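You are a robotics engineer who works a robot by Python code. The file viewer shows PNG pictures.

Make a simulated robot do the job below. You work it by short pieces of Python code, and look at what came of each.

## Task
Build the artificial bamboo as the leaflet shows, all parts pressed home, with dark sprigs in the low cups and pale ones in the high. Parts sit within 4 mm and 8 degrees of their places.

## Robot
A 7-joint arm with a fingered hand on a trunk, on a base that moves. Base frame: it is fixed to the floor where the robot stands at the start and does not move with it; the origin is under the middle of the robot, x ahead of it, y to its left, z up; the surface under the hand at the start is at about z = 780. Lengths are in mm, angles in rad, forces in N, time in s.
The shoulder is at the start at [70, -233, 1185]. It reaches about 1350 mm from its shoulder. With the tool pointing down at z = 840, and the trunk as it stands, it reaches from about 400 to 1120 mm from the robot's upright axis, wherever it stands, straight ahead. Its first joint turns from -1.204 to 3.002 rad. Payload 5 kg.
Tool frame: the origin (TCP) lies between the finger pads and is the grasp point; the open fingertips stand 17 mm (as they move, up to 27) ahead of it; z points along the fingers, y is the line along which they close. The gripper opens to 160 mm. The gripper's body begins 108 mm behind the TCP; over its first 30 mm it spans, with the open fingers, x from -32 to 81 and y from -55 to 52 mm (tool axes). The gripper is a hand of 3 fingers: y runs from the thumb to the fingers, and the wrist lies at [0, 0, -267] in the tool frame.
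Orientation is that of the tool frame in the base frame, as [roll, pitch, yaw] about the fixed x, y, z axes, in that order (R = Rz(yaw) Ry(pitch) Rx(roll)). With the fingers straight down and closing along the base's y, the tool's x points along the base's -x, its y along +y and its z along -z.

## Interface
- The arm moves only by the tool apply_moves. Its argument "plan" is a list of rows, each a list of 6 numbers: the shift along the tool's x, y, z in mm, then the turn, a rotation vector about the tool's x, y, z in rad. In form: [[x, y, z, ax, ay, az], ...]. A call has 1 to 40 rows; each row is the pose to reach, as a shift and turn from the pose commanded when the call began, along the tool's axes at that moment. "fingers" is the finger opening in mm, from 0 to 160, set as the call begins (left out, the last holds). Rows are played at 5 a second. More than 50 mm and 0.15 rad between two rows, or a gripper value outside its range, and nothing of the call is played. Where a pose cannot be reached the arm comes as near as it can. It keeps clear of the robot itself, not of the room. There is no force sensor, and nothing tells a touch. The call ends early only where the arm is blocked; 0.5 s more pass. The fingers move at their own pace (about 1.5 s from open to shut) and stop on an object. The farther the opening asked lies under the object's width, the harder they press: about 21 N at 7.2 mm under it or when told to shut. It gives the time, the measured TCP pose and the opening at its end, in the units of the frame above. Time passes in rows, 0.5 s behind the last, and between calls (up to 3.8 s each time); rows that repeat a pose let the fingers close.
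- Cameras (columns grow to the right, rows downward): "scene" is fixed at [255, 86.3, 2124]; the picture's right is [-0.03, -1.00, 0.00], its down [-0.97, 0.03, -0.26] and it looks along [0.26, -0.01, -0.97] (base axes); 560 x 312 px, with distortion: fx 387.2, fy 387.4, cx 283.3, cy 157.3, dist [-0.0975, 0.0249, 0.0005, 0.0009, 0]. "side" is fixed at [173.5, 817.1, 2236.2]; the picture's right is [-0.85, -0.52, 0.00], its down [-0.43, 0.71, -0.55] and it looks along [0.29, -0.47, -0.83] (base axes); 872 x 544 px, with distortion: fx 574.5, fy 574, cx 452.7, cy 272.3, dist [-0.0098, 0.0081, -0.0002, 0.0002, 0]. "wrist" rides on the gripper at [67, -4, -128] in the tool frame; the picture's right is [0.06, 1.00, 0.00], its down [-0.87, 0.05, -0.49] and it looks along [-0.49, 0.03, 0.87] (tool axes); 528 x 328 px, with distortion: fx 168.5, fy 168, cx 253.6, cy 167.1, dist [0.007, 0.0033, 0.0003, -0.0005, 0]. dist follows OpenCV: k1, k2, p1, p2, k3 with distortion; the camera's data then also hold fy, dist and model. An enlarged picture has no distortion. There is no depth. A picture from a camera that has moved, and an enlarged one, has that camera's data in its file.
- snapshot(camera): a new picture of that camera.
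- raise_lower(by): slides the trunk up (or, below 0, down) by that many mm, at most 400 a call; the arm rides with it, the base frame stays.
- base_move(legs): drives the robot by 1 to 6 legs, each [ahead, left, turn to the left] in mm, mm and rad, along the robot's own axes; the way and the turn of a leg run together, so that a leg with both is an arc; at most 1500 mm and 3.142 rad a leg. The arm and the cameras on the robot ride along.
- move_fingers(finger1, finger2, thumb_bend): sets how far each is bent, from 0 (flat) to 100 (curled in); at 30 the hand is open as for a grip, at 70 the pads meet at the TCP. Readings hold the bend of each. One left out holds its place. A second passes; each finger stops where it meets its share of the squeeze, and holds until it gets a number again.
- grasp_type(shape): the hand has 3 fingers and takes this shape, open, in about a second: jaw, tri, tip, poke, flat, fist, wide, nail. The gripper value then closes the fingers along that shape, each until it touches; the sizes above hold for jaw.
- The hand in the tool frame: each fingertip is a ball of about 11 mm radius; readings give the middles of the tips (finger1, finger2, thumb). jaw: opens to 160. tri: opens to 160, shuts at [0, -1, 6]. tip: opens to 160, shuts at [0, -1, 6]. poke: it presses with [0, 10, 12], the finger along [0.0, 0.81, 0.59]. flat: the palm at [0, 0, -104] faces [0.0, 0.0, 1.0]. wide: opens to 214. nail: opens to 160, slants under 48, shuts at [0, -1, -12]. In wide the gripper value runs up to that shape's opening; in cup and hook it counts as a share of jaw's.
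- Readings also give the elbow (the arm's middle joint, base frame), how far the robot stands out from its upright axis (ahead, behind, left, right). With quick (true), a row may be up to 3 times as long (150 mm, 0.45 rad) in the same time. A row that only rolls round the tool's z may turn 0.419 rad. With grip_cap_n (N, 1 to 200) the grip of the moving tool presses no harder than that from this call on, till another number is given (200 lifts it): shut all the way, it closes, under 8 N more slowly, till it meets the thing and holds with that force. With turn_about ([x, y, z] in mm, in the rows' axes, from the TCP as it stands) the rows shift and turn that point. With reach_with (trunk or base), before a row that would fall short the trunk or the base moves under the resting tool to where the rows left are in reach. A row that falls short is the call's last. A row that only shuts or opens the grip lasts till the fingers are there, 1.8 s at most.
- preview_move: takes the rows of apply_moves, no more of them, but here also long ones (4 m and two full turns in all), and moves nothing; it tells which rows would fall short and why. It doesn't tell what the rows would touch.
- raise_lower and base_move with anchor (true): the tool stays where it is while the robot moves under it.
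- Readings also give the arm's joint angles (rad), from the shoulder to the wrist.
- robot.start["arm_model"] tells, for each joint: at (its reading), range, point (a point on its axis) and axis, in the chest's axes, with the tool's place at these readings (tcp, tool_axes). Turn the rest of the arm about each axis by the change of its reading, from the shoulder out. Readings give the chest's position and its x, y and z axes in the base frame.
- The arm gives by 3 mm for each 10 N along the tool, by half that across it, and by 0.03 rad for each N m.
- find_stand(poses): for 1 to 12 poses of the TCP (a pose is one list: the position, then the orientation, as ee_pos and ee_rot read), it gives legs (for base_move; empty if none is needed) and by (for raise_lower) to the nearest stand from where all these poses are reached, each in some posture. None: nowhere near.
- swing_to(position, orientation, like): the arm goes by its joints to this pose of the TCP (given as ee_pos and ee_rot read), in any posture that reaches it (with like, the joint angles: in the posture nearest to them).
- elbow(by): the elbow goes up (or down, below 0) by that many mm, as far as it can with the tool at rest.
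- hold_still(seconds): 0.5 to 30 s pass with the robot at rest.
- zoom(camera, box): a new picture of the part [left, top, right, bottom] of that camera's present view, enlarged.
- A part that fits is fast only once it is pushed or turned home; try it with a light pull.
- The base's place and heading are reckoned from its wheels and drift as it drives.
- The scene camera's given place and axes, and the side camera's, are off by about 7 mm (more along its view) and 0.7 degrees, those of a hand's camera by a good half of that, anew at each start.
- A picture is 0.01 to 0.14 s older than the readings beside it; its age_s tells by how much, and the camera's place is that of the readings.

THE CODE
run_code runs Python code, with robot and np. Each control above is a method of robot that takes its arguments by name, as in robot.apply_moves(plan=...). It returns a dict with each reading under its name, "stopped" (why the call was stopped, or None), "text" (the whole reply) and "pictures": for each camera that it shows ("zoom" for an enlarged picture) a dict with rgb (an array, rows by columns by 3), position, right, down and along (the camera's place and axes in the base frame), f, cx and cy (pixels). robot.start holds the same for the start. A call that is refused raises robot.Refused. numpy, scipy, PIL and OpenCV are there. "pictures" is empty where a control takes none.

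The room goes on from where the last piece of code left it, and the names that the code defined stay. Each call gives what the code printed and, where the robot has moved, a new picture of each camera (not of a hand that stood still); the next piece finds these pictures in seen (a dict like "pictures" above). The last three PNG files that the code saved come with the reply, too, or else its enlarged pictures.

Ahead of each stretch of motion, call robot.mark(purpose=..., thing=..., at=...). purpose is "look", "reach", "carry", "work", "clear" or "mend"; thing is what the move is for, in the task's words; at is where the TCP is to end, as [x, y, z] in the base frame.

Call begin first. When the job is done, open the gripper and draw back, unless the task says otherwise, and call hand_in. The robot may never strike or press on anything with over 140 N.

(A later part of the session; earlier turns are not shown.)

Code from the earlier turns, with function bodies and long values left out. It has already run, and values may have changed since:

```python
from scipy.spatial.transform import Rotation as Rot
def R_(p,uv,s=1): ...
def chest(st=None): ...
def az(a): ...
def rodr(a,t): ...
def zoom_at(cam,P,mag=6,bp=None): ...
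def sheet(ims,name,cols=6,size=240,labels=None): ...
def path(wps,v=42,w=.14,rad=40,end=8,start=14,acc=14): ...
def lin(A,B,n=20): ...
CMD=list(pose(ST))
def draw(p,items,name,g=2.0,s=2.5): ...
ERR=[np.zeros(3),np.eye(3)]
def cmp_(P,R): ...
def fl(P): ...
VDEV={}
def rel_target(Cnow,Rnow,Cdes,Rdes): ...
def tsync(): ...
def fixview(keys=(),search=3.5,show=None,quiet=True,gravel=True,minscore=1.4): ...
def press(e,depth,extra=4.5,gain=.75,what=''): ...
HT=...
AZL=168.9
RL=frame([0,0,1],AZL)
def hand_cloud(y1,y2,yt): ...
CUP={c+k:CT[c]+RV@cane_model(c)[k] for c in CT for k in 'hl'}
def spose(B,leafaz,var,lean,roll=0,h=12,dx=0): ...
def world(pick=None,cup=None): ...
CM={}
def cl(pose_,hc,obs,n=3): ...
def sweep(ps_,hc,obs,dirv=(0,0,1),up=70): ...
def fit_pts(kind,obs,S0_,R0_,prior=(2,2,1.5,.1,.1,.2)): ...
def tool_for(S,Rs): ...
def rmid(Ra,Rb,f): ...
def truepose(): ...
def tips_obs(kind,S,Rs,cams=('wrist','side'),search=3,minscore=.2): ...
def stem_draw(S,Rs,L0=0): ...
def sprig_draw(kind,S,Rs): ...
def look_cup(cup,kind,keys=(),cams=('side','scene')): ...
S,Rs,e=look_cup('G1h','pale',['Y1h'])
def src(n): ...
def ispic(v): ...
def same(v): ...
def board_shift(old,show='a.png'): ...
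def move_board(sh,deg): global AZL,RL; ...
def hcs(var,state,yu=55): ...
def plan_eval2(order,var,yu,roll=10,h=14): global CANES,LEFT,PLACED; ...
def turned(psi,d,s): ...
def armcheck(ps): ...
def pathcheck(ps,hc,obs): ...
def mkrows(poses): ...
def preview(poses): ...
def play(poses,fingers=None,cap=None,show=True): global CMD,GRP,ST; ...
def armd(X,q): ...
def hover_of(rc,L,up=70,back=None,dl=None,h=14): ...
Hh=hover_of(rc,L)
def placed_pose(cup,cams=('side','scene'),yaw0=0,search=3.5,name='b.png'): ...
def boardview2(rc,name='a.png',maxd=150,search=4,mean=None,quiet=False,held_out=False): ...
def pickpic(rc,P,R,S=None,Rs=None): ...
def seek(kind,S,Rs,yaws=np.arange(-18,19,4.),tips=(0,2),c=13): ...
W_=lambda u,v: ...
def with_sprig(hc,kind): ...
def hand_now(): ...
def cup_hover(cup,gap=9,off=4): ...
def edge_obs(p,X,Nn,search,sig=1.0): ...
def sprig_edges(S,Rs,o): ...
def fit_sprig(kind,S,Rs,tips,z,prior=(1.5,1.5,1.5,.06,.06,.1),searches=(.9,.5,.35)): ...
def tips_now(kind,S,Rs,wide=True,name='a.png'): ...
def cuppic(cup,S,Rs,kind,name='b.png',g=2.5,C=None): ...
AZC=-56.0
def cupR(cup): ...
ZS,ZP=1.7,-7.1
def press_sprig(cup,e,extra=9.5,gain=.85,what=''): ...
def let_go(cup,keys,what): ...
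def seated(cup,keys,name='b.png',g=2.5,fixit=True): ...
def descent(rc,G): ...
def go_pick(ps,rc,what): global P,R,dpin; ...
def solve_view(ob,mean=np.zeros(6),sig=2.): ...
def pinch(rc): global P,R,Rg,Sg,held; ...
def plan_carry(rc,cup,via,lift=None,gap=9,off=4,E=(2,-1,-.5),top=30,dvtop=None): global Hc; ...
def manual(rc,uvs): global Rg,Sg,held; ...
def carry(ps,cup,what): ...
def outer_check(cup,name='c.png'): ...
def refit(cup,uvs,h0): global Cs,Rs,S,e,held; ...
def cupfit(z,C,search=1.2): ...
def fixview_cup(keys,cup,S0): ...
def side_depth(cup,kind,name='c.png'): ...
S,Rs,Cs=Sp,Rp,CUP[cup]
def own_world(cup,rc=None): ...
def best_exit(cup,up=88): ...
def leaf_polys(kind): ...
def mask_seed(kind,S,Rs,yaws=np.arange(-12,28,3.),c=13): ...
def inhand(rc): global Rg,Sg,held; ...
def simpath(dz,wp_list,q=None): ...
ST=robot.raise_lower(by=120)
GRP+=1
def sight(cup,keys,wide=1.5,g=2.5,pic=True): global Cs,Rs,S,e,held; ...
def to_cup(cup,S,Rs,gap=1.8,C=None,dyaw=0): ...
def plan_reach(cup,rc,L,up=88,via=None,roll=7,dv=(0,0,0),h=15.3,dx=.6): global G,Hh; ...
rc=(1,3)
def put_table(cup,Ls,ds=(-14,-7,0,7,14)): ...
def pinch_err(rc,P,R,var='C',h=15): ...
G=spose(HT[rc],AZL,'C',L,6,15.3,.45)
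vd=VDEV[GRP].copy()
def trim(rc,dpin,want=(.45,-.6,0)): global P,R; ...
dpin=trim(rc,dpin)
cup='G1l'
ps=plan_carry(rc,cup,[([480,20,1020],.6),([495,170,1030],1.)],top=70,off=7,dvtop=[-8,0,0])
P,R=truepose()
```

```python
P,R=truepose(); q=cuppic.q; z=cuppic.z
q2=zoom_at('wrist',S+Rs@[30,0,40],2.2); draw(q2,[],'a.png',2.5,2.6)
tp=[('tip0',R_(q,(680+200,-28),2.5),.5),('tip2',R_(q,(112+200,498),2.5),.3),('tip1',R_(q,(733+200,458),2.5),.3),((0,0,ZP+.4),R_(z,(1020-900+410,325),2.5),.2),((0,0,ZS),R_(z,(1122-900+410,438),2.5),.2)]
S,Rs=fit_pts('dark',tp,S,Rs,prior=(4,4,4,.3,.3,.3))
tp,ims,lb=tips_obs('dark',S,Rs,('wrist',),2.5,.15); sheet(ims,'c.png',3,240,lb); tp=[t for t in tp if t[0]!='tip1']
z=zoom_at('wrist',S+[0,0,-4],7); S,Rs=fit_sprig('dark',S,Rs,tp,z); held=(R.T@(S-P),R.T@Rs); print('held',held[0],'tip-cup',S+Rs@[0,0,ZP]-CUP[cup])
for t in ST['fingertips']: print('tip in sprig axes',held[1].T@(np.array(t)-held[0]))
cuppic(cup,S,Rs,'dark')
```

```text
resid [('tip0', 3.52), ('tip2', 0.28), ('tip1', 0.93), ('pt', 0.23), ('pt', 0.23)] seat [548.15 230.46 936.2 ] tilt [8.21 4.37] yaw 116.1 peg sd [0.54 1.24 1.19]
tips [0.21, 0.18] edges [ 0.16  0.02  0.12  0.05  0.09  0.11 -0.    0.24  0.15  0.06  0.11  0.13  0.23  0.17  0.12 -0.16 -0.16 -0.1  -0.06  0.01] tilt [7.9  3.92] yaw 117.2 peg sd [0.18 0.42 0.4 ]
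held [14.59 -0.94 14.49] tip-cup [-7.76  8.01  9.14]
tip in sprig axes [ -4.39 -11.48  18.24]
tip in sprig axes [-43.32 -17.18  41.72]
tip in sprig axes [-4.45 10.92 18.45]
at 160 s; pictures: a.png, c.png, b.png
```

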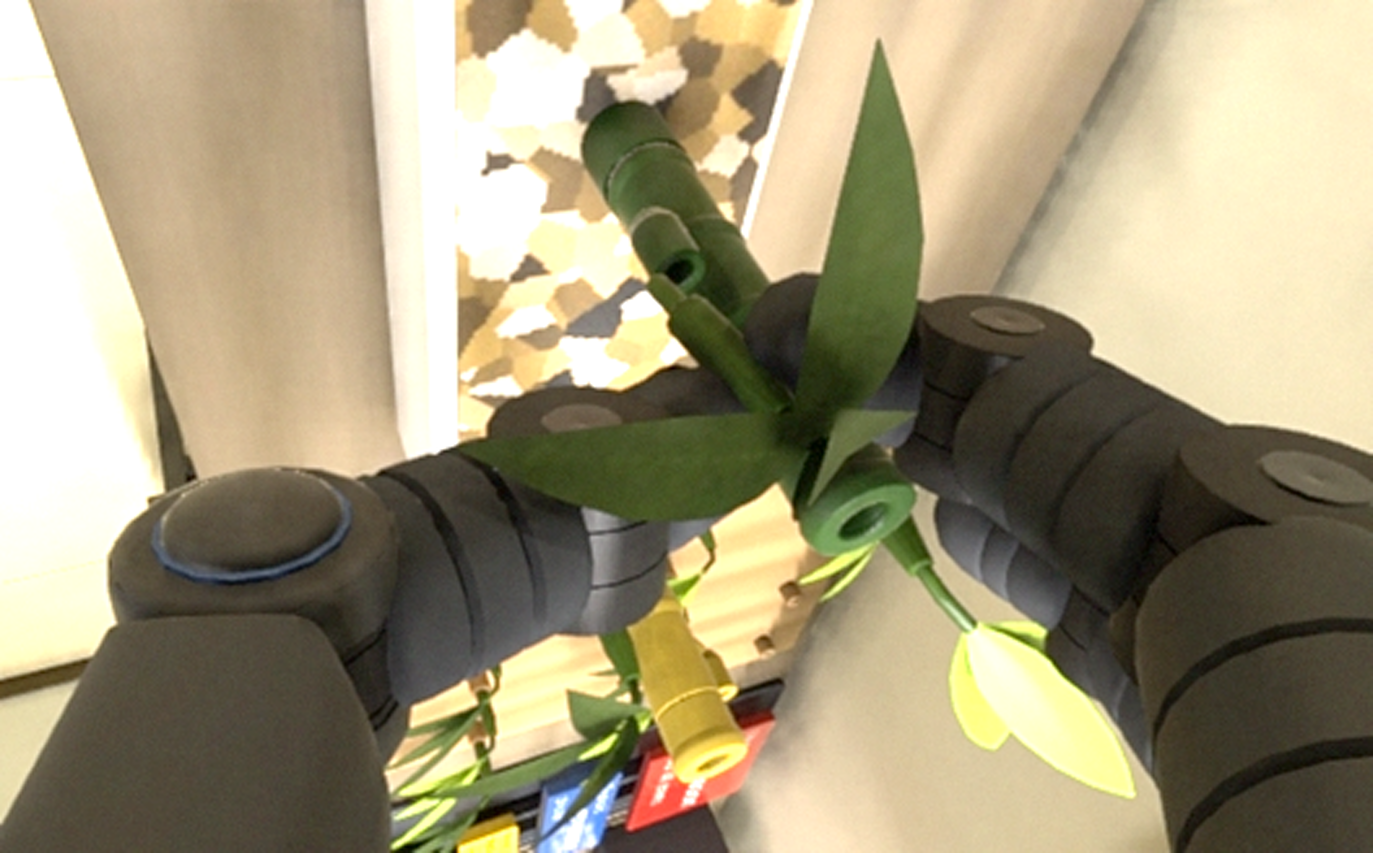

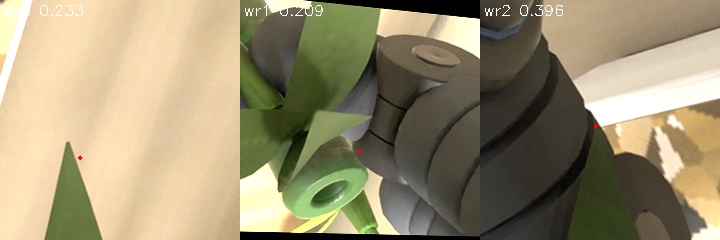

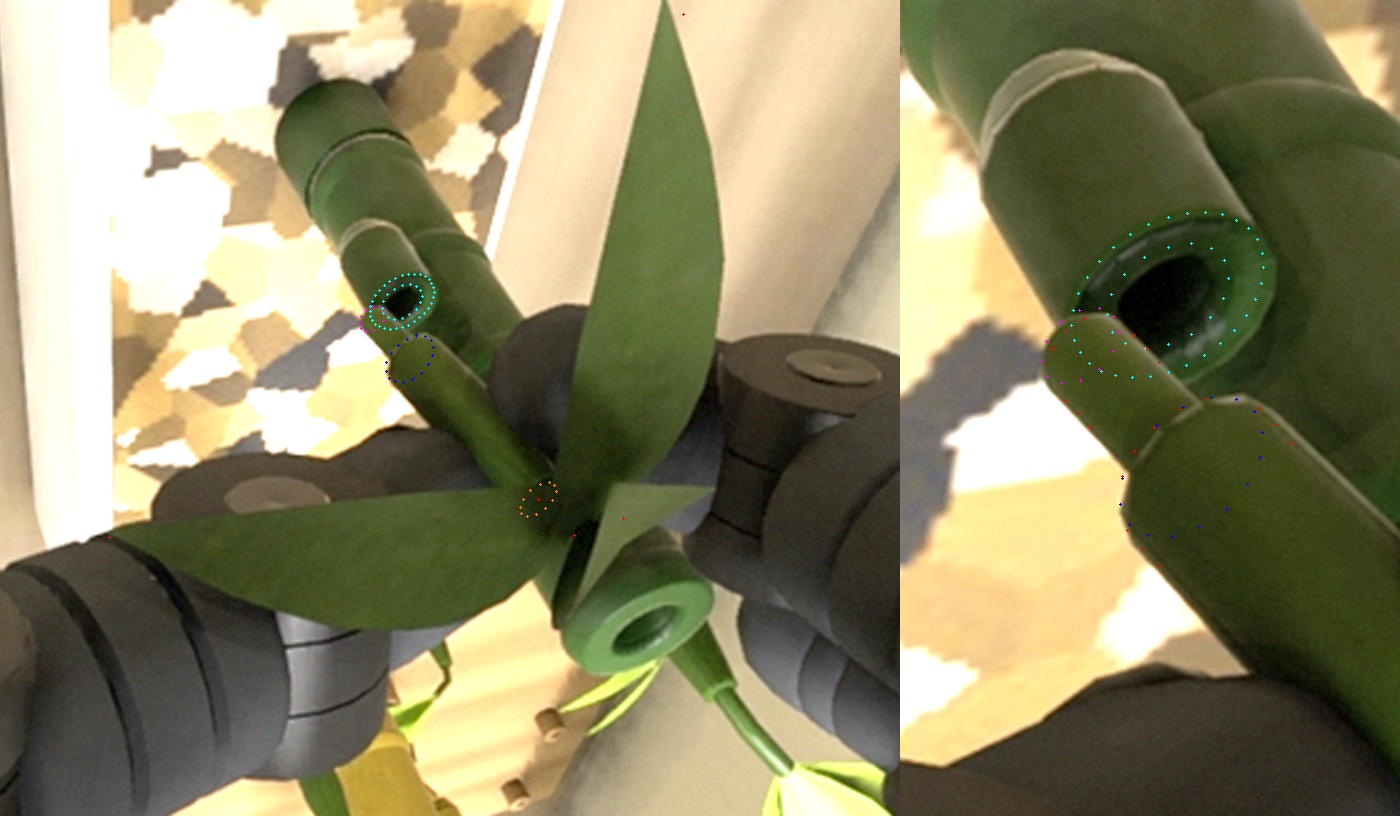

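```python
qs=outer_check.s
tp=[('tip0',R_(q2,(879,34),2.6),.2),('tip2',R_(q2,(448,451),2.6),.4),('tip1',R_(q2,(835,411),2.6),.25)]
so=[('tip1',R_(qs,(941-800+354,712),1.5),.4)]
S,Rs=fit_sprig('dark',S,Rs,tp,z,prior=(4,4,4,.2,.2,.2))
for cam in ('side',):
    so,im2,lb2=tips_obs('dark',S,Rs,(cam,),3,.17)
    for k,(o,d),s in so: X=S+Rs@CM['dark'][k]; print('  ',cam,k,(o+d*((X-o)@d)-X))
tp2,ims,lb=tips_obs('dark',S,Rs,('wrist',),1.5,.15); sheet(ims+im2,'c.png',6,220,lb+lb2)
held=(R.T@(S-P),R.T@Rs); print('held',held[0],'tip-cup',S+Rs@[0,0,ZP]-CUP[cup])
for t in ST['fingertips']: print('tip in sprig axes',held[1].T@(np.array(t)-held[0]))
cuppic(cup,S,Rs,'dark')
```

```text
tips [0.15, 0.14, 0.41] edges [ 0.06  0.05  0.09  0.08  0.06  0.05  0.12  0.14  0.24  0.26  0.24  0.27  0.21  0.27  0.21 -0.18 -0.12 -0.05 -0.12 -0.05] tilt [8.61 5.09] yaw 118.4 peg sd [0.2  0.49 0.47]
   side tip0 [ 0.2  -0.89  0.43]
   side tip1 [ 0.55 -1.1   0.63]
held [14.95 -0.92 13.58] tip-cup [-8.05  8.56  9.83]
tip in sprig axes [ -5.53 -10.97  17.73]
tip in sprig axes [-44.85 -15.43  40.84]
tip in sprig axes [-5.16 11.42 17.49]
at 160 s; pictures: c.png, b.png
```

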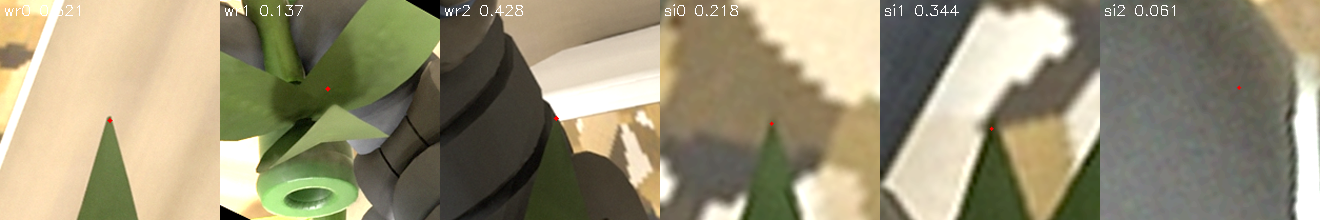

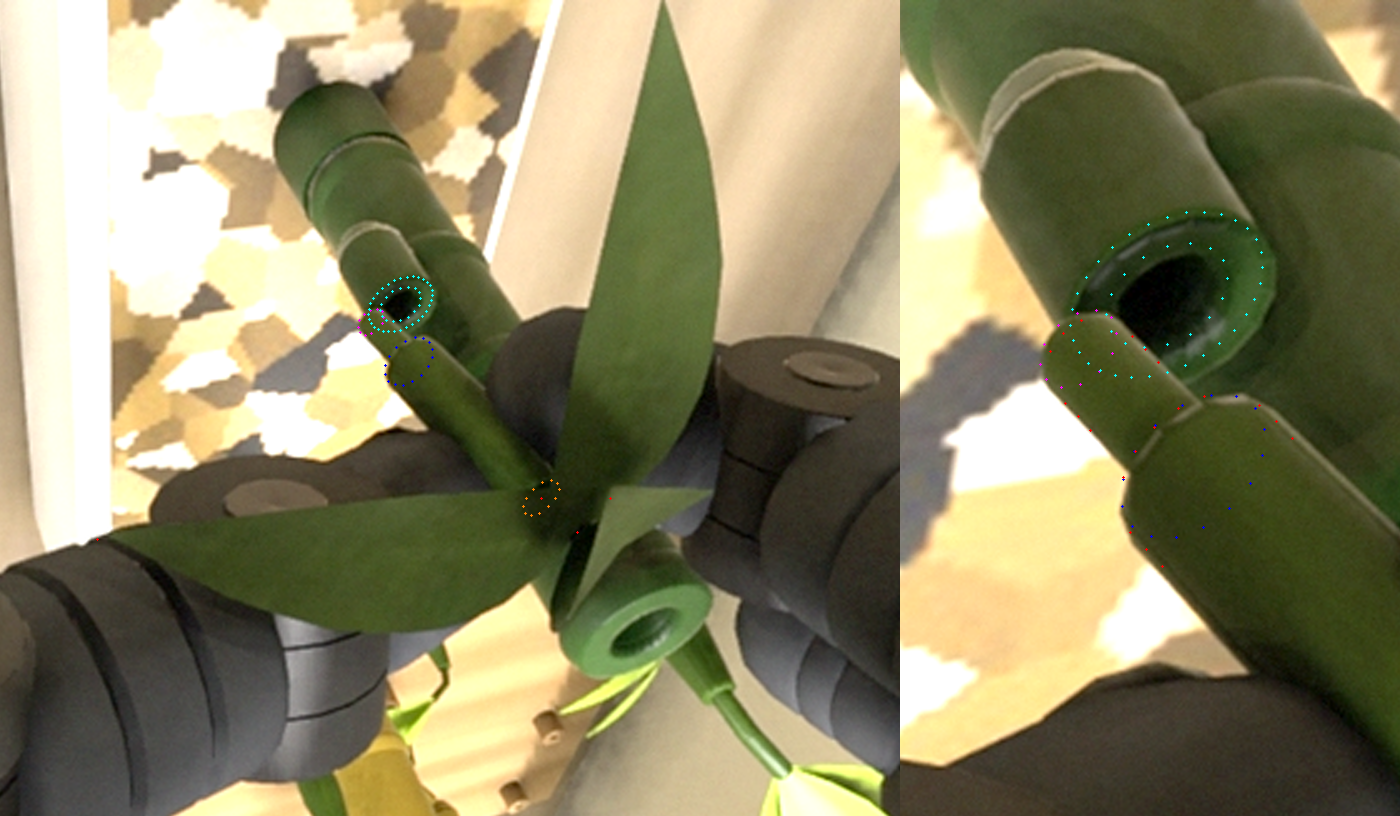

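```python
bias=np.array([0,-.43,.15]); so2=[(k,(o-bias,d),.25) for k,(o,d),s in so]
S,Rs=fit_sprig('dark',S,Rs,tp+so2,z,prior=(4,4,4,.2,.2,.2),searches=(.4,.35)); held=(R.T@(S-P),R.T@Rs); print('held',held[0],'tip-cup',S+Rs@[0,0,ZP]-CUP[cup])
Cs=CUP[cup]+[.15,-.35,.2]
for dy in (0,2,4):
    T=tool_for(Cs-[0,0,ZS+3],rodr([0,0,1],np.radians(dy))@cupR(cup)); print(dy,sweep(T,hand_now(),world(None,cup),up=14))
t=rel_target(S,Rs,Cs+[0,0,-ZP+2.2]+.5*az(124),rodr([0,0,1],np.radians(2))@cupR(cup)); print(t[0]-CMD[0],np.degrees(Rot.from_matrix(t[1]@CMD[1].T).as_rotvec()))
ps=lin(tuple(CMD),t,3); tsync()
for p in ps: print(cl((p[0]+ERR[0],ERR[1]@p[1]),with_sprig(hand_now(),'dark'),{k:v for k,v in world(None,cup).items()}))
print(preview(ps)[:100])
```

```text
tips [0.12, 0.38, 0.46, 0.1, 0.41] edges [ 0.07  0.08  0.1   0.08  0.1   0.08  0.09  0.11  0.24  0.26  0.21  0.29  0.26  0.24  0.24 -0.19 -0.1  -0.05 -0.12 -0.12] tilt [8.84 5.03] yaw 118.4 peg sd [0.16 0.39 0.36]
held [14.64 -0.89 14.47] tip-cup [-7.83  7.93  9.19]
0 [('G1', -1.5, 'tht'), ('G1h', 1.7, 'f2t'), ('B1h', 28.7, 'f1')]
2 [('G1', -1.9, 'tht'), ('G1h', 3.3, 'f2t'), ('B1h', 29.0, 'f1')]
4 [('G1', -2.3, 'tht'), ('G1h', 4.9, 'f2t'), ('Y1l', 28.6, 'th')]
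[  5.31 -11.19  -8.76] [ 5.64 -8.54  7.6 ]
[('G1', 4.1, 'f2t'), ('G1h', 8.0, 'f2t'), ('B1h', 22.2, 'f1')]
[('G1', 1.9, 'tht'), ('G1h', 6.2, 'f2t'), ('B1h', 26.0, 'f1')]
[('G1', -1.4, 'tht'), ('G1h', 4.7, 'f2t'), ('Y1l', 29.6, 'th')]
every row is in reach
fingertips at the last pose, as now bent (base frame): [[566.0, 221.0, 945.0],
at 160 s; pictures: scene, wrist, side
```

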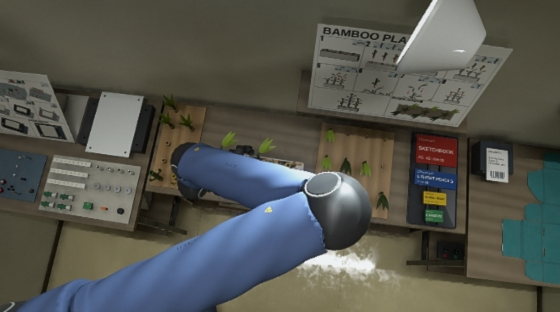

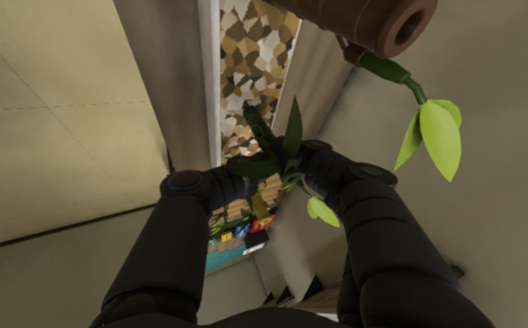

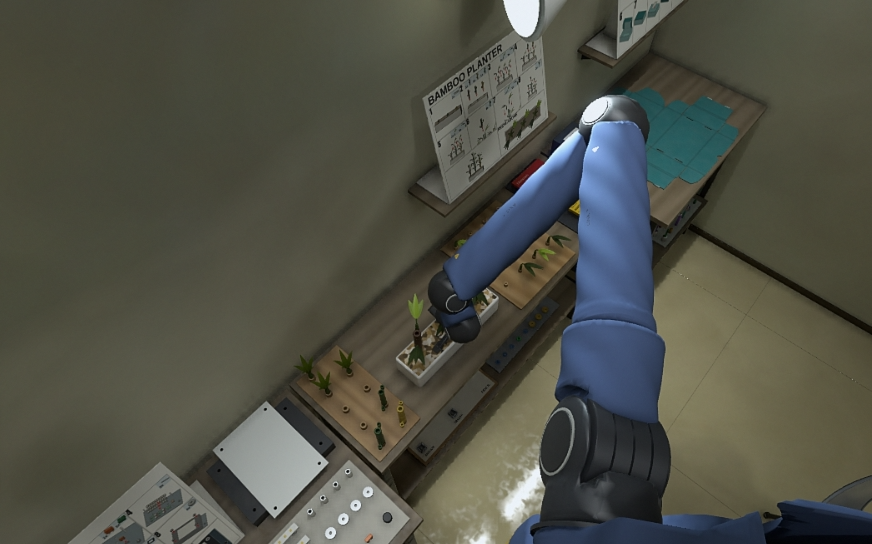

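```python
def hand_now():
    t=np.array(ST['fingertips'],float); X,r,tag=hand_cloud(t[0][1],t[1][1],t[2][1]); X=X.copy()
    for j in range(3):
        d=t[j]-X[15*j]
        for i in range(10): X[15*j+i]+=d*(1 if i<=5 else 1-(i-5)/5)*(1-.08*min(i,5))
    return X,r,tag
for dy in (0,2):
    T=tool_for(Cs-[0,0,ZS+3],rodr([0,0,1],np.radians(dy))@cupR(cup)); print(dy,sweep(T,hand_now(),world(None,cup),up=14))
Rw=rodr([0,0,1],np.radians(1))@cupR(cup)@rodr([0,1,0],np.radians(1.5))
t=rel_target(S,Rs,Cs+[0,0,2.2]-Rw@[0,0,ZP],Rw); ps=lin(tuple(CMD),t,3)
for p in ps: print(cl((p[0]+ERR[0],ERR[1]@p[1]),with_sprig(hand_now(),'dark'),world(None,cup)))
```

```text
0 [('G1', 1.6, 'tht'), ('G1h', 1.9, 'f2t'), ('B1h', 28.7, 'f1')]
2 [('G1', 1.2, 'tht'), ('G1h', 3.6, 'f2t'), ('Y1l', 28.9, 'th')]
[('G1', 4.0, 'f2t'), ('G1h', 8.2, 'f2t'), ('B1h', 22.3, 'f1')]
[('G1', 4.9, 'f2t'), ('G1h', 6.3, 'f2t'), ('B1h', 26.2, 'f1')]
[('G1', 2.0, 'tht'), ('G1h', 4.6, 'f2t'), ('Y1l', 29.9, 'th')]
at 160 s; pictures: none, as the robot has not moved
```

```python
def sight_man(cup,keys=()):
    """as sight, but trusting the last pose for the search"""
    global held,S,Rs,Cs,e,P,R
    kind='pale' if cup[2]=='h' else 'dark'; P,R=fixview(keys); S,Rs=P+R@held[0],R@held[1]
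    z=zoom_at('wrist',S+[0,0,-4],7); Q=cupfit(z,CUP[cup],1.5); Cs=Q; print('cup seen',Q-CUP[cup],cupfit.last)
    tp,ims,lb=tips_obs(kind,S,Rs,('wrist',),3,.2); tp=[(k,r,.2) for k,r,s in tp if k!='tip1']
    so,im2,lb2=tips_obs(kind,S,Rs,('side',),3,.2); so=[(k,(o-bias,d),.3) for k,(o,d),s in so]; sheet(ims+im2,'a.png',6,220,lb+lb2)
    S,Rs=fit_sprig(kind,S,Rs,tp+so,z,prior=(1,1,1,.05,.05,.06),searches=(1.2,.6,.35))
    h0=held; held=(R.T@(S-P),R.T@Rs); e=S+Rs@[0,0,ZP]-Cs
    print('held',held[0],'changed',held[0]-h0[0],np.degrees(Rot.from_matrix(held[1]@h0[1].T).magnitude()).round(1),'deg; tip-cup',e,[k for k,_,_ in tp+so]); cuppic(cup,S,Rs,kind,C=Cs)
play(ps); print(ST['bend'],ST['fingertips'])
sight_man(cup); print(cl((P,R),hand_now(),world(None,cup)))
```

```text
t 161.6 rows 3 tcp [544.7 209.  941.1] err [-0.62  0.95 -1.01] rot err(mrad) [-3.  6. -5.] gap 7.5 q [ 0.31  1.8  -1.4   2.29 -0.12 -0.97  2.05] elb [ 295.   27. 1594.]
[67.0, 48.0, 75.0] [[14.7, 18.6, 4.4], [-14.7, 53.7, 6.2], [-0.1, 2.8, -1.6]]
view dev [ 1.19 -0.61  1.14] [1.7 0.3 1.7] cost 8.0 gravel 8 rings 0 true [547.19 208.63 940.89] true-cmd [ 1.86  0.58 -1.23] [ 1.  6. -2.]
cup seen [ 0.15 -0.5   0.  ] (0.66, 0.45, 2)
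tips [0.1, 0.4, 0.46, 0.13, 2.55] edges [ 0.16  0.1   0.19  0.13  0.19  0.1   0.31  0.19  0.07  0.28  0.08  0.28  0.32 -0.17  0.21  0.03 -0.07 -0.02 -0.09 -0.  ] tilt [0.78 3.19] yaw 126.3 peg sd [0.22 0.3  0.31]
held [14.53 -1.52 14.58] changed [-0.11 -0.64  0.11] 2.8 deg; tip-cup [-0.89  0.21  1.42] ['tip0', 'tip2', 'tip0', 'tip1', 'tip2']
[('G1', 2.8, 'tht'), ('G1h', 4.7, 'f2t'), ('B1h', 29.7, 'f1')]
at 162 s; pictures: scene, wrist, side, a.png, b.png
```

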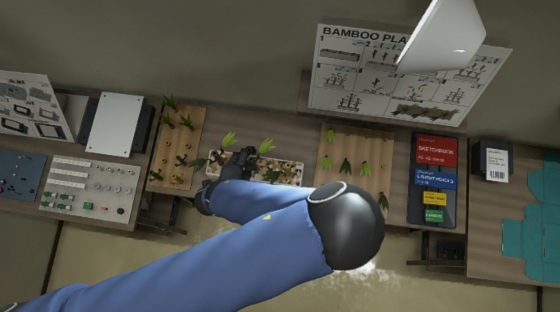

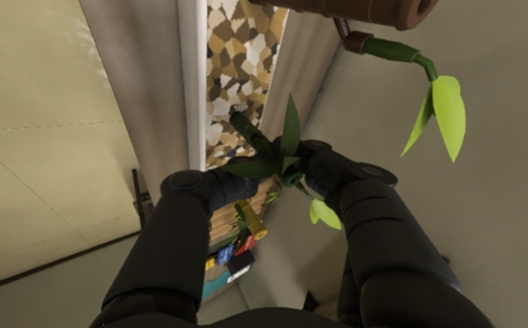

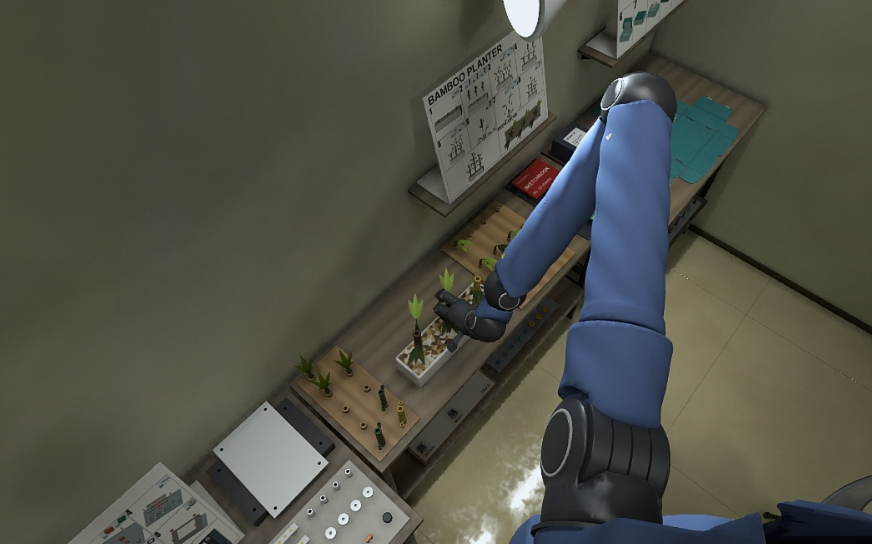

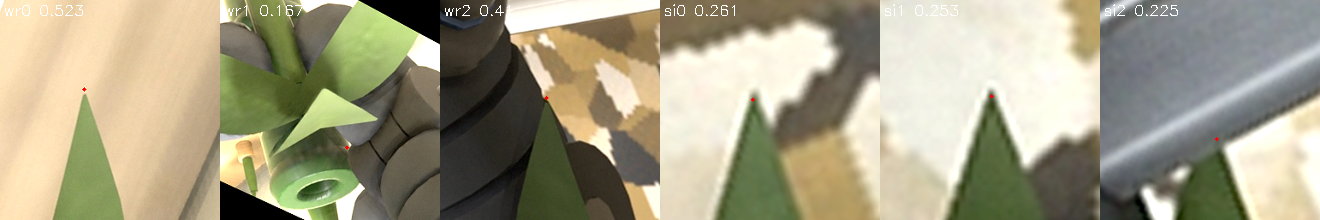

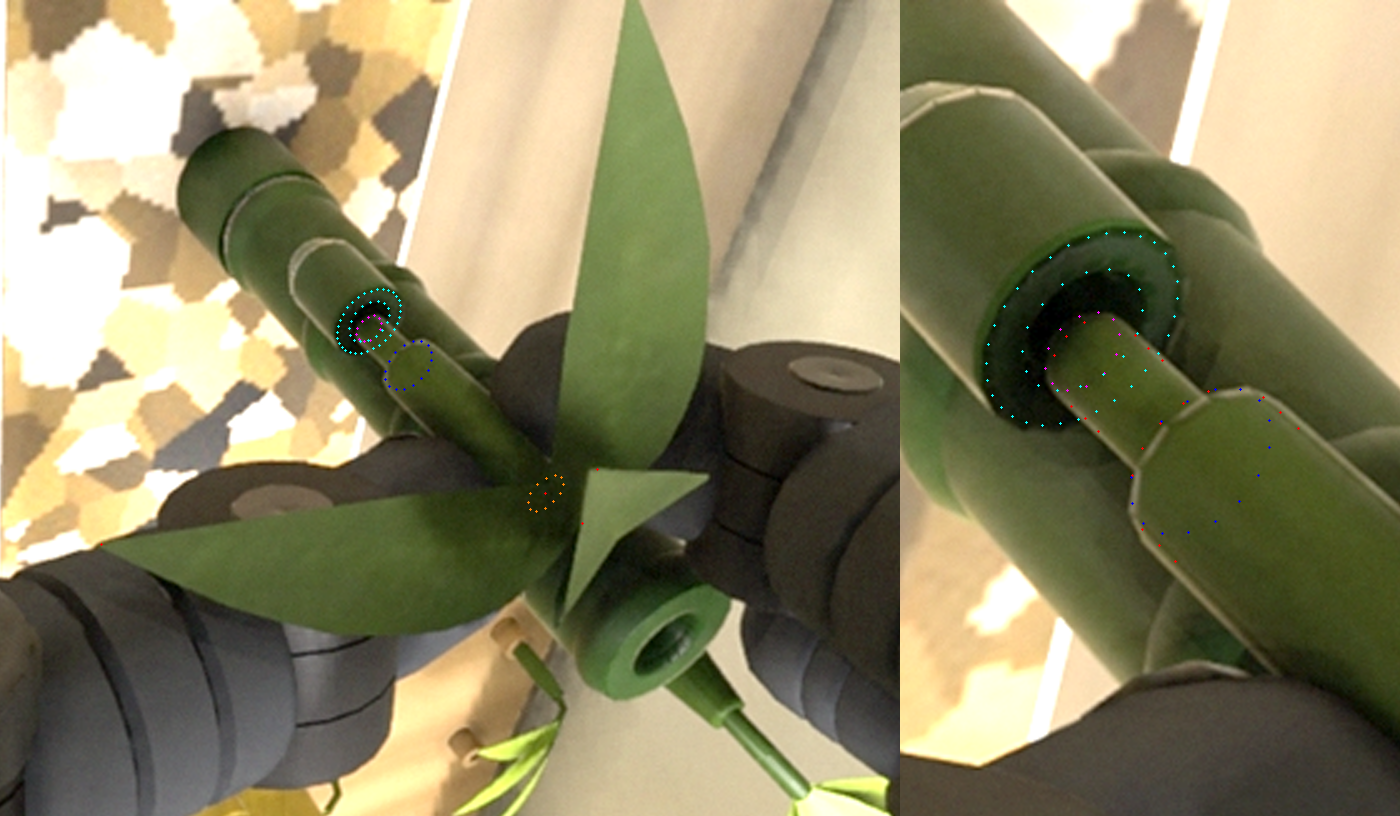

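```python
def press_sprig(cup,e,extra=9.5,gain=.85,what='',tilt=(0,0)):
    depth=e[2]+ZS-ZP; robot.mark(purpose='work',thing=what,at=fl(truepose()[0]-[0,0,depth]))
    C0=CMD[0].copy(); R0=CMD[1].copy(); d=-gain*np.array([e[0],e[1],0]); zt=R0[:,2]
    u=np.array([0,0,-.15])+.15*zt*(zt@[0,0,-1.]); u=u/-u[2]; u[:2]*=.7; tl=-np.radians([tilt[0],tilt[1],0])*22
    ps=[(C0+d+tl*f+[0,0,-z],R0) for z,f in ((min(1.2,e[2]*.4),0),(e[2]+1.5,0),(e[2]+5.2,.5),(depth,1))]+[(C0+d+tl+[0,0,-depth]+u*x,R0) for x in (extra*.42,extra*.78,extra)]
    play(ps); press.neutral=C0+d+[0,0,-depth]; print(ST['bend'],ST['fingertips'])
press_sprig(cup,np.array([-1.1,.1,1.4]),what='press the dark sprig home in the low cup',tilt=(.8,2.2))
Sp,Rp=seated(cup,[]); P,R=truepose(); print(cl((P,R),hand_now(),world(None,cup)))
for t in ST['fingertips']: print('tip in sprig axes',Rp.T@(P+R@np.array(t)-Sp))
```

```text
t 163.3 rows 7 tcp [546.3 205.  925.4] err [-1.3  -1.16  2.99] rot err(mrad) [-2. -8. -2.] gap 5.3 q [ 0.3   1.78 -1.43  2.26 -0.04 -0.97  1.99] elb [ 303.   31. 1580.]
[67.0, 48.0, 77.0] [[14.9, 18.4, 4.7], [-14.7, 53.7, 6.2], [0.0, 7.0, -4.3]]
view dev [1.12 0.05 0.07] [-0.6 -1.7  0.1] cost 8.9 gravel 8 rings 0 true [548.87 205.09 924.35] true-cmd [ 1.27 -1.06  1.93] [ 3. -7. -4.]
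resid [('tip0', 0.47), ('tip1', 0.23), ('tip2', 0.48), ('pt', 0.09)] seat [556.31 218.09 914.53] tilt [ 1.76 -0.27] yaw 126.9 peg sd [0.24 0.2  0.3 ]
resid [('tip0', 0.34), ('tip2', 0.04), ('tip0', 0.98), ('tip1', 0.37), ('tip2', 0.36), ('pt', 0.01)] seat [556.41 218.11 913.72] tilt [2.34 0.15] yaw 127.3 peg sd [0.2  0.21 0.63]
shoulder over cup -0.77 lean toward leaf -1.2 hand past seat 5.44
[('G1', -1.8, 'tht'), ('G1h', 1.4, 'f2t'), ('B1h', 29.9, 'f1')]
tip in sprig axes [-8.01 -9.51 13.73]
tip in sprig axes [-46.13 -10.84  39.6 ]
tip in sprig axes [-6.7  10.88 17.67]
at 163 s; pictures: scene, wrist, side, a.png, b.png
```

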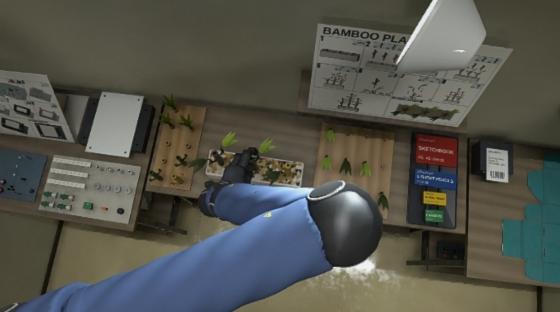

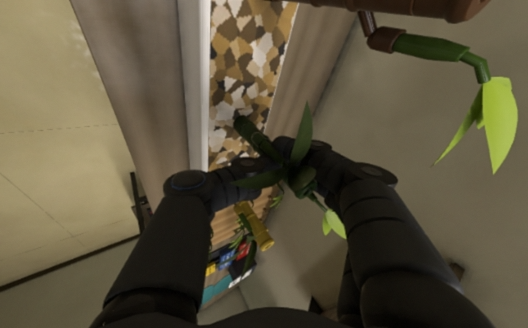

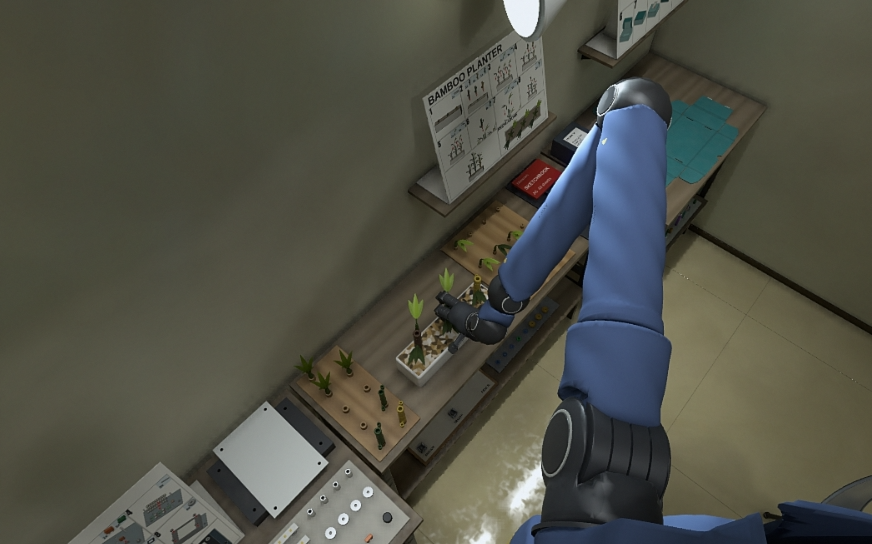

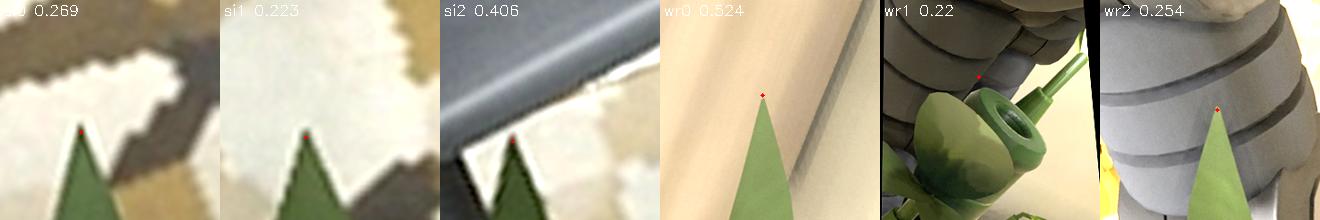

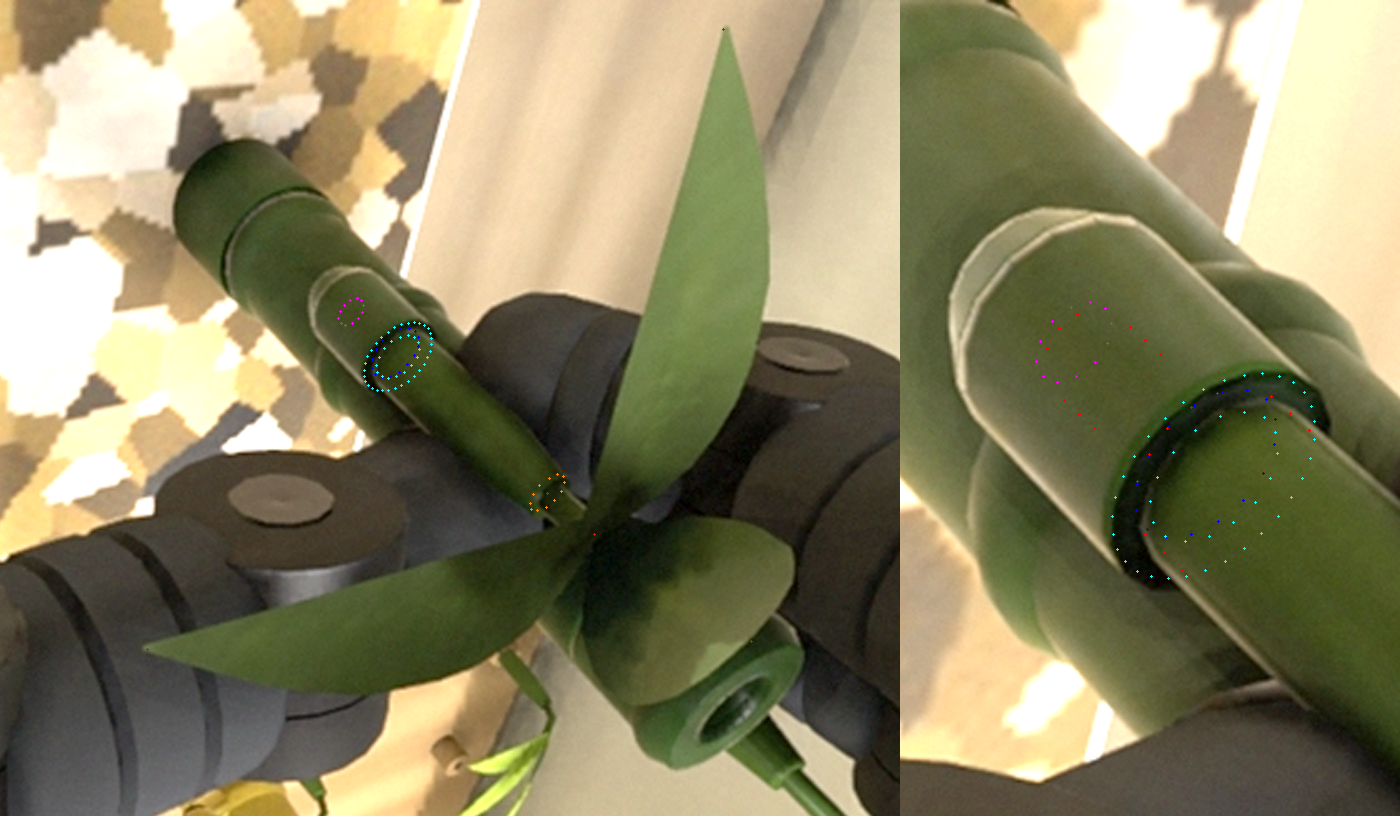

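```python
Sq,Rq=let_go(cup,[],'dark sprig'); print('turned by',np.degrees(Rot.from_matrix(Rq@Rp.T).as_rotvec()))
P,R=truepose(); print(cl((P,R),hand_now(),own_world(cup),4))
for t in ST['fingertips']: print('tip in sprig axes',cupR(cup).T@(P+R@np.array(t)-CUP[cup]))
```

```text
bend [63.0, 48.0, 66.0] tips [[14.9, 24.5, 7.0], [-14.7, 53.7, 6.2], [0.1, -20.1, 4.9]] gap 31.9
view dev [1.48 0.39 2.16] [1.6 2.3 1. ] cost 6.0 gravel 7 rings 0 true [550.54 206.28 921.68] true-cmd [ 2.94  0.13 -0.74] [ 4. -3.  1.]
resid [('tip0', 0.0), ('tip2', 0.13), ('tip2', 2.02), ('pt', 0.02)] seat [556.36 218.07 912.31] tilt [ 1.25 -0.97] yaw 127.2 peg sd [0.21 0.21 0.72]
shoulder over cup -2.19 lean toward leaf -1.5 hand past seat 6.71
turned by [ 1.11 -1.09 -0.22]
[('G1', 1.2, 'f1t'), ('G1h', 3.7, 'f2t'), ('G1l', 11.9, 'f1'), ('B1h', 25.9, 'f1')]
tip in sprig axes [-11.76 -17.37   9.42]
tip in sprig axes [-46.15 -17.29  32.8 ]
tip in sprig axes [ 0.7  23.94 -9.3 ]
at 165 s; pictures: scene, wrist, side, c.png, a.png, b.png
```

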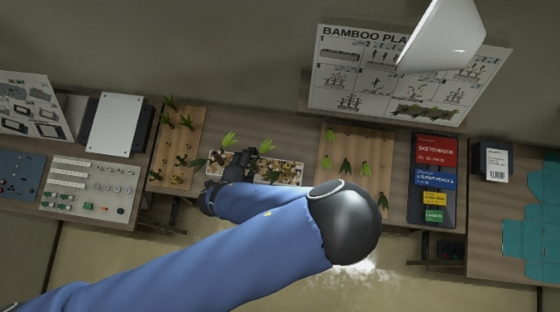

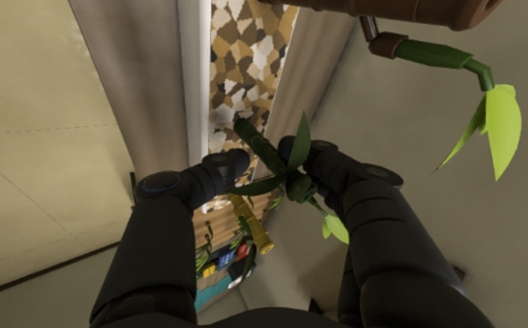

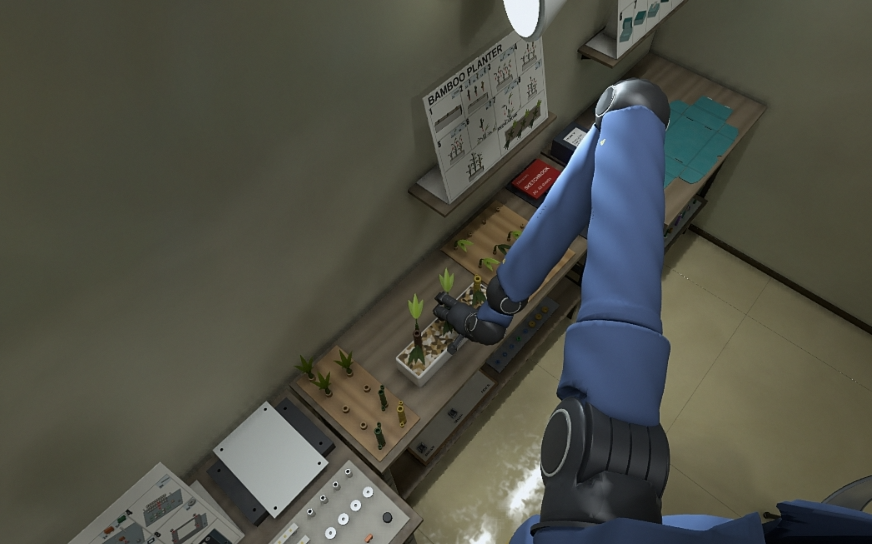

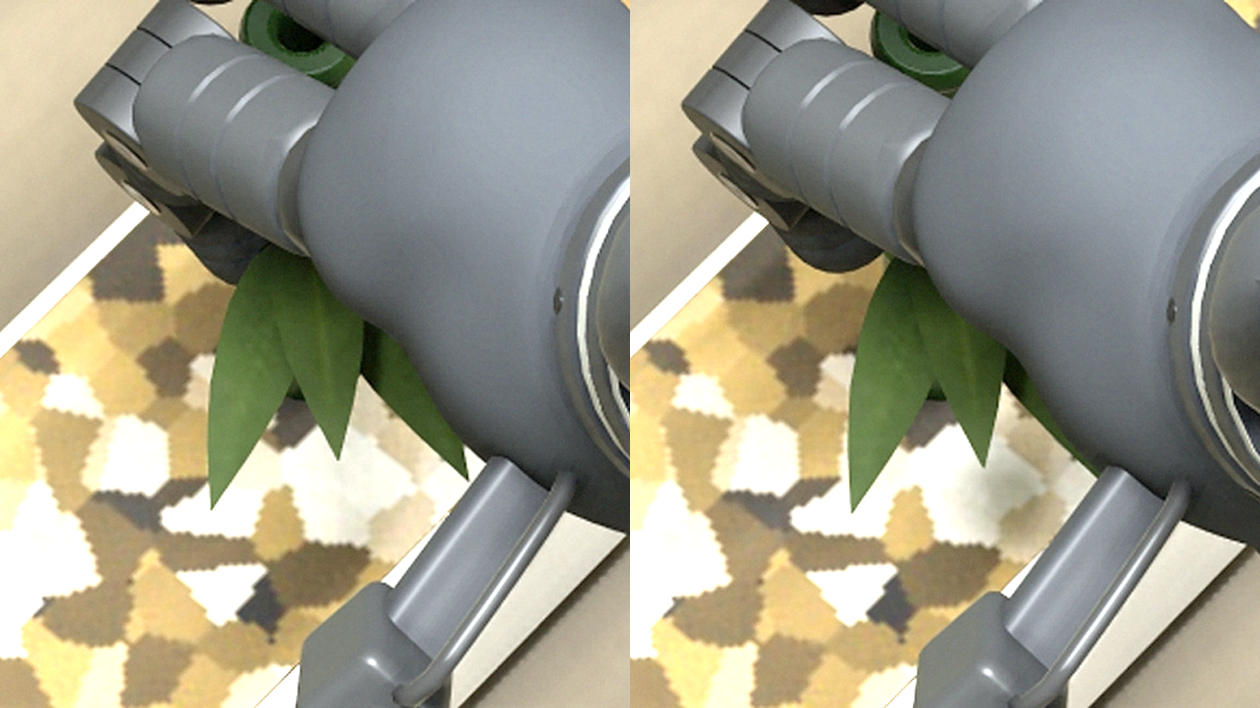

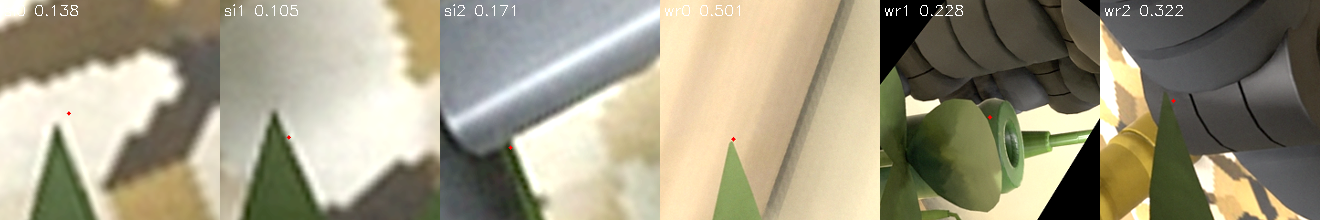

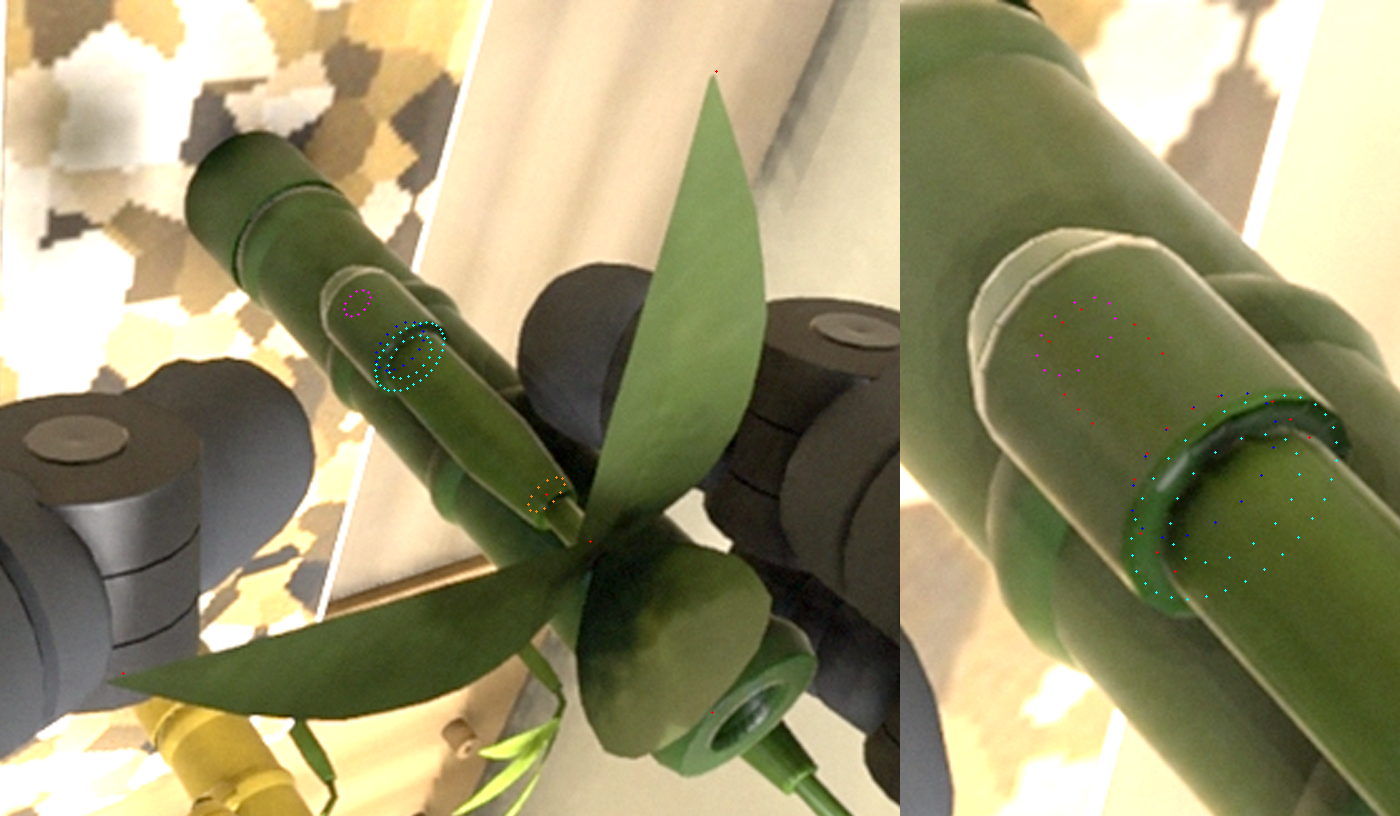

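```python
placed_pose('G1l',('side','wrist'),3.5,3)
def best_exit(cup,up=88):
    P,R=truepose(); o={k:v for k,v in own_world(cup).items() if isinstance(k,str) and k!='planter' and np.linalg.norm(v[0].mean(0)-P)<190}; hc=hand_now(); F=cupR(cup); res=[]
    pre={}
    for a0 in (-3,0,3,6):
        for b0 in (-6,-3,0,3,6):
            d0=F@[a0,b0,8]; pre[a0,b0]=(min(cl((P+d0*f,R),hc,o)[0][1] for f in (.33,.66,1)),cl((P+d0,R),hc,o)[0][1])
    for (a0,b0) in sorted(pre,key=lambda k:-pre[k][1]-pre[k][0])[:5]:
        d0=F@[a0,b0,8]
        for a in (-12,-4,4):
            for b in (-6,0,6):
                dv=F@[a+a0,b+b0,0]; c=[cl((P+d0+(dv+[0,0,up]-d0)*f,R),hc,o)[0][1] for f in np.linspace(0,1,14)]
                res.append((round(min(c)+.3*pre[a0,b0][0]-.05*np.hypot(a0,b0)-.02*np.hypot(a,b),2),(a0,b0,a,b),pre[a0,b0][0],min(c),d0,dv))
    res.sort(key=lambda x:-x[0]); print('exit',res[0][:4]); return res[0][4],res[0][5]
def plan_reach(cup,rc,L,up=88,via=None,roll=7,ex=None,h=14.3,dx=.6,dl=None):
    global G,Hh
    tsync(); C0,R0=CMD[0].copy(),CMD[1].copy(); G=spose(HT[rc],AZL,'C',L,roll,h,dx)
    X=spose(HT[rc],AZL,'C',L+({0:0,1:3,2:3}[rc[0]] if dl is None else dl),roll,h); Hh=(X[0]+[0,0,70]+{0:0,1:6,2:14}[rc[0]]*az(AZL)-[2,-2,0],X[1])
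    wps=[(C0+ex[0],R0),(C0+[0,0,up]+ex[1],R0)]+[(np.array(p,float),rmid(R0,Hh[1],f)) for p,f in (via or [])]+[(Hh[0]+{0:20,1:40,2:70}[rc[0]]*az(AZL-30)+[0,0,35],Hh[1]),Hh]
    ps=path(wps,rad=[2,20]+[70]*len(via or [])+[35],v=46,start=8)
    report(ps,own_world(cup,rc),hand_now(),ERR[0],[G]); return ps
def report(ps,o,hc,E,more=()):
    fine=[x for a,b in zip([tuple(CMD)]+ps,ps) for x in lin(a,b,3)]; r={}
    for i,(P,R) in enumerate(fine):
        for a,d,t in cl((P+E,R),hc,o):
            if a not in r or d<r[a][0]: r[a]=(d,t,i//3)
    print(len(ps),'rows',sorted(r.items(),key=lambda x:x[1][0])[:6]); ex=[x for a,b in zip([ps[-1]]+list(more),more) for x in lin(a,b,4)]; print(armcheck(ps+ex)); print(preview((ps+list(more))[:40]).split('\n')[0])
ex=best_exit(cup); rc=(1,2); L=9
ps=plan_reach(cup,rc,L,via=[([510,120,1045],.25),([510,-20,1010],.7)],ex=ex,dl=5)
put_table('Y1h',(9,),(-10,0,10))
T_=spose(CUP['Y1h'],AZC,'C',L,0,14); ch=chest(ST); print([armd((T_[0]+[0,0,u],T_[1]),np.array([0,2,-.6,1.8,-.5,.6,-.7])) for u in (0,40,90)])
```

```text
resid [('tip0', 0.61), ('tip1', 0.56), ('tip2', 1.21), ('tip0', 0.27), ('tip1', 1.33), ('tip2', 0.56), ('pt', 0.06)] seat [556.4  218.11 914.35] tilt [ 0.49 -0.37] yaw 127.5 peg sd [0.21 0.21 0.83]
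G1l seat-cup [ 0.07  0.02 -1.85]
exit (np.float64(7.43), (6, -6, -4, 6), 4.0, 6.8)
17 rows [('G1', (3.7, 'f1t', 0)), ('G1h', (5.8, 'f2t', 0)), ('G1l', (6.9, 'th', 2)), ('B1h', (21.1, 'f1', 2)), ('Y1l', (24.4, 'th', 4)), ((1, 2), (25.4, 'tht', 16))]
('arm clearance', 18, 20, 'q end', array([ 0.13,  1.6 , -1.39,  1.03, -0.15,  0.56,  0.98]), 'marg', 0.17)
every row is in reach
9 -10 put [('Y1', 2.7, 'tht'), ('shelf', 12.9, 'palm')] leave [('own', 10.2, 'tht'), ('Y1', 11.7, 'f1t')]
9 0 put [('Y1', 4.5, 'tht'), ('shelf', 10.8, 'palm')] leave [('own', 7.0, 'tht'), ('Y1', 8.6, 'f1t')]
9 10 put [('Y1', 5.5, 'f1t'), ('Y1l', 8.3, 'f2t')] leave [('own', 3.1, 'tht'), ('Y1', 5.3, 'f1t')]
[(20, 21), (25, 21), (35, 22)]
at 165 s; pictures: scene, wrist, side, b.png
```

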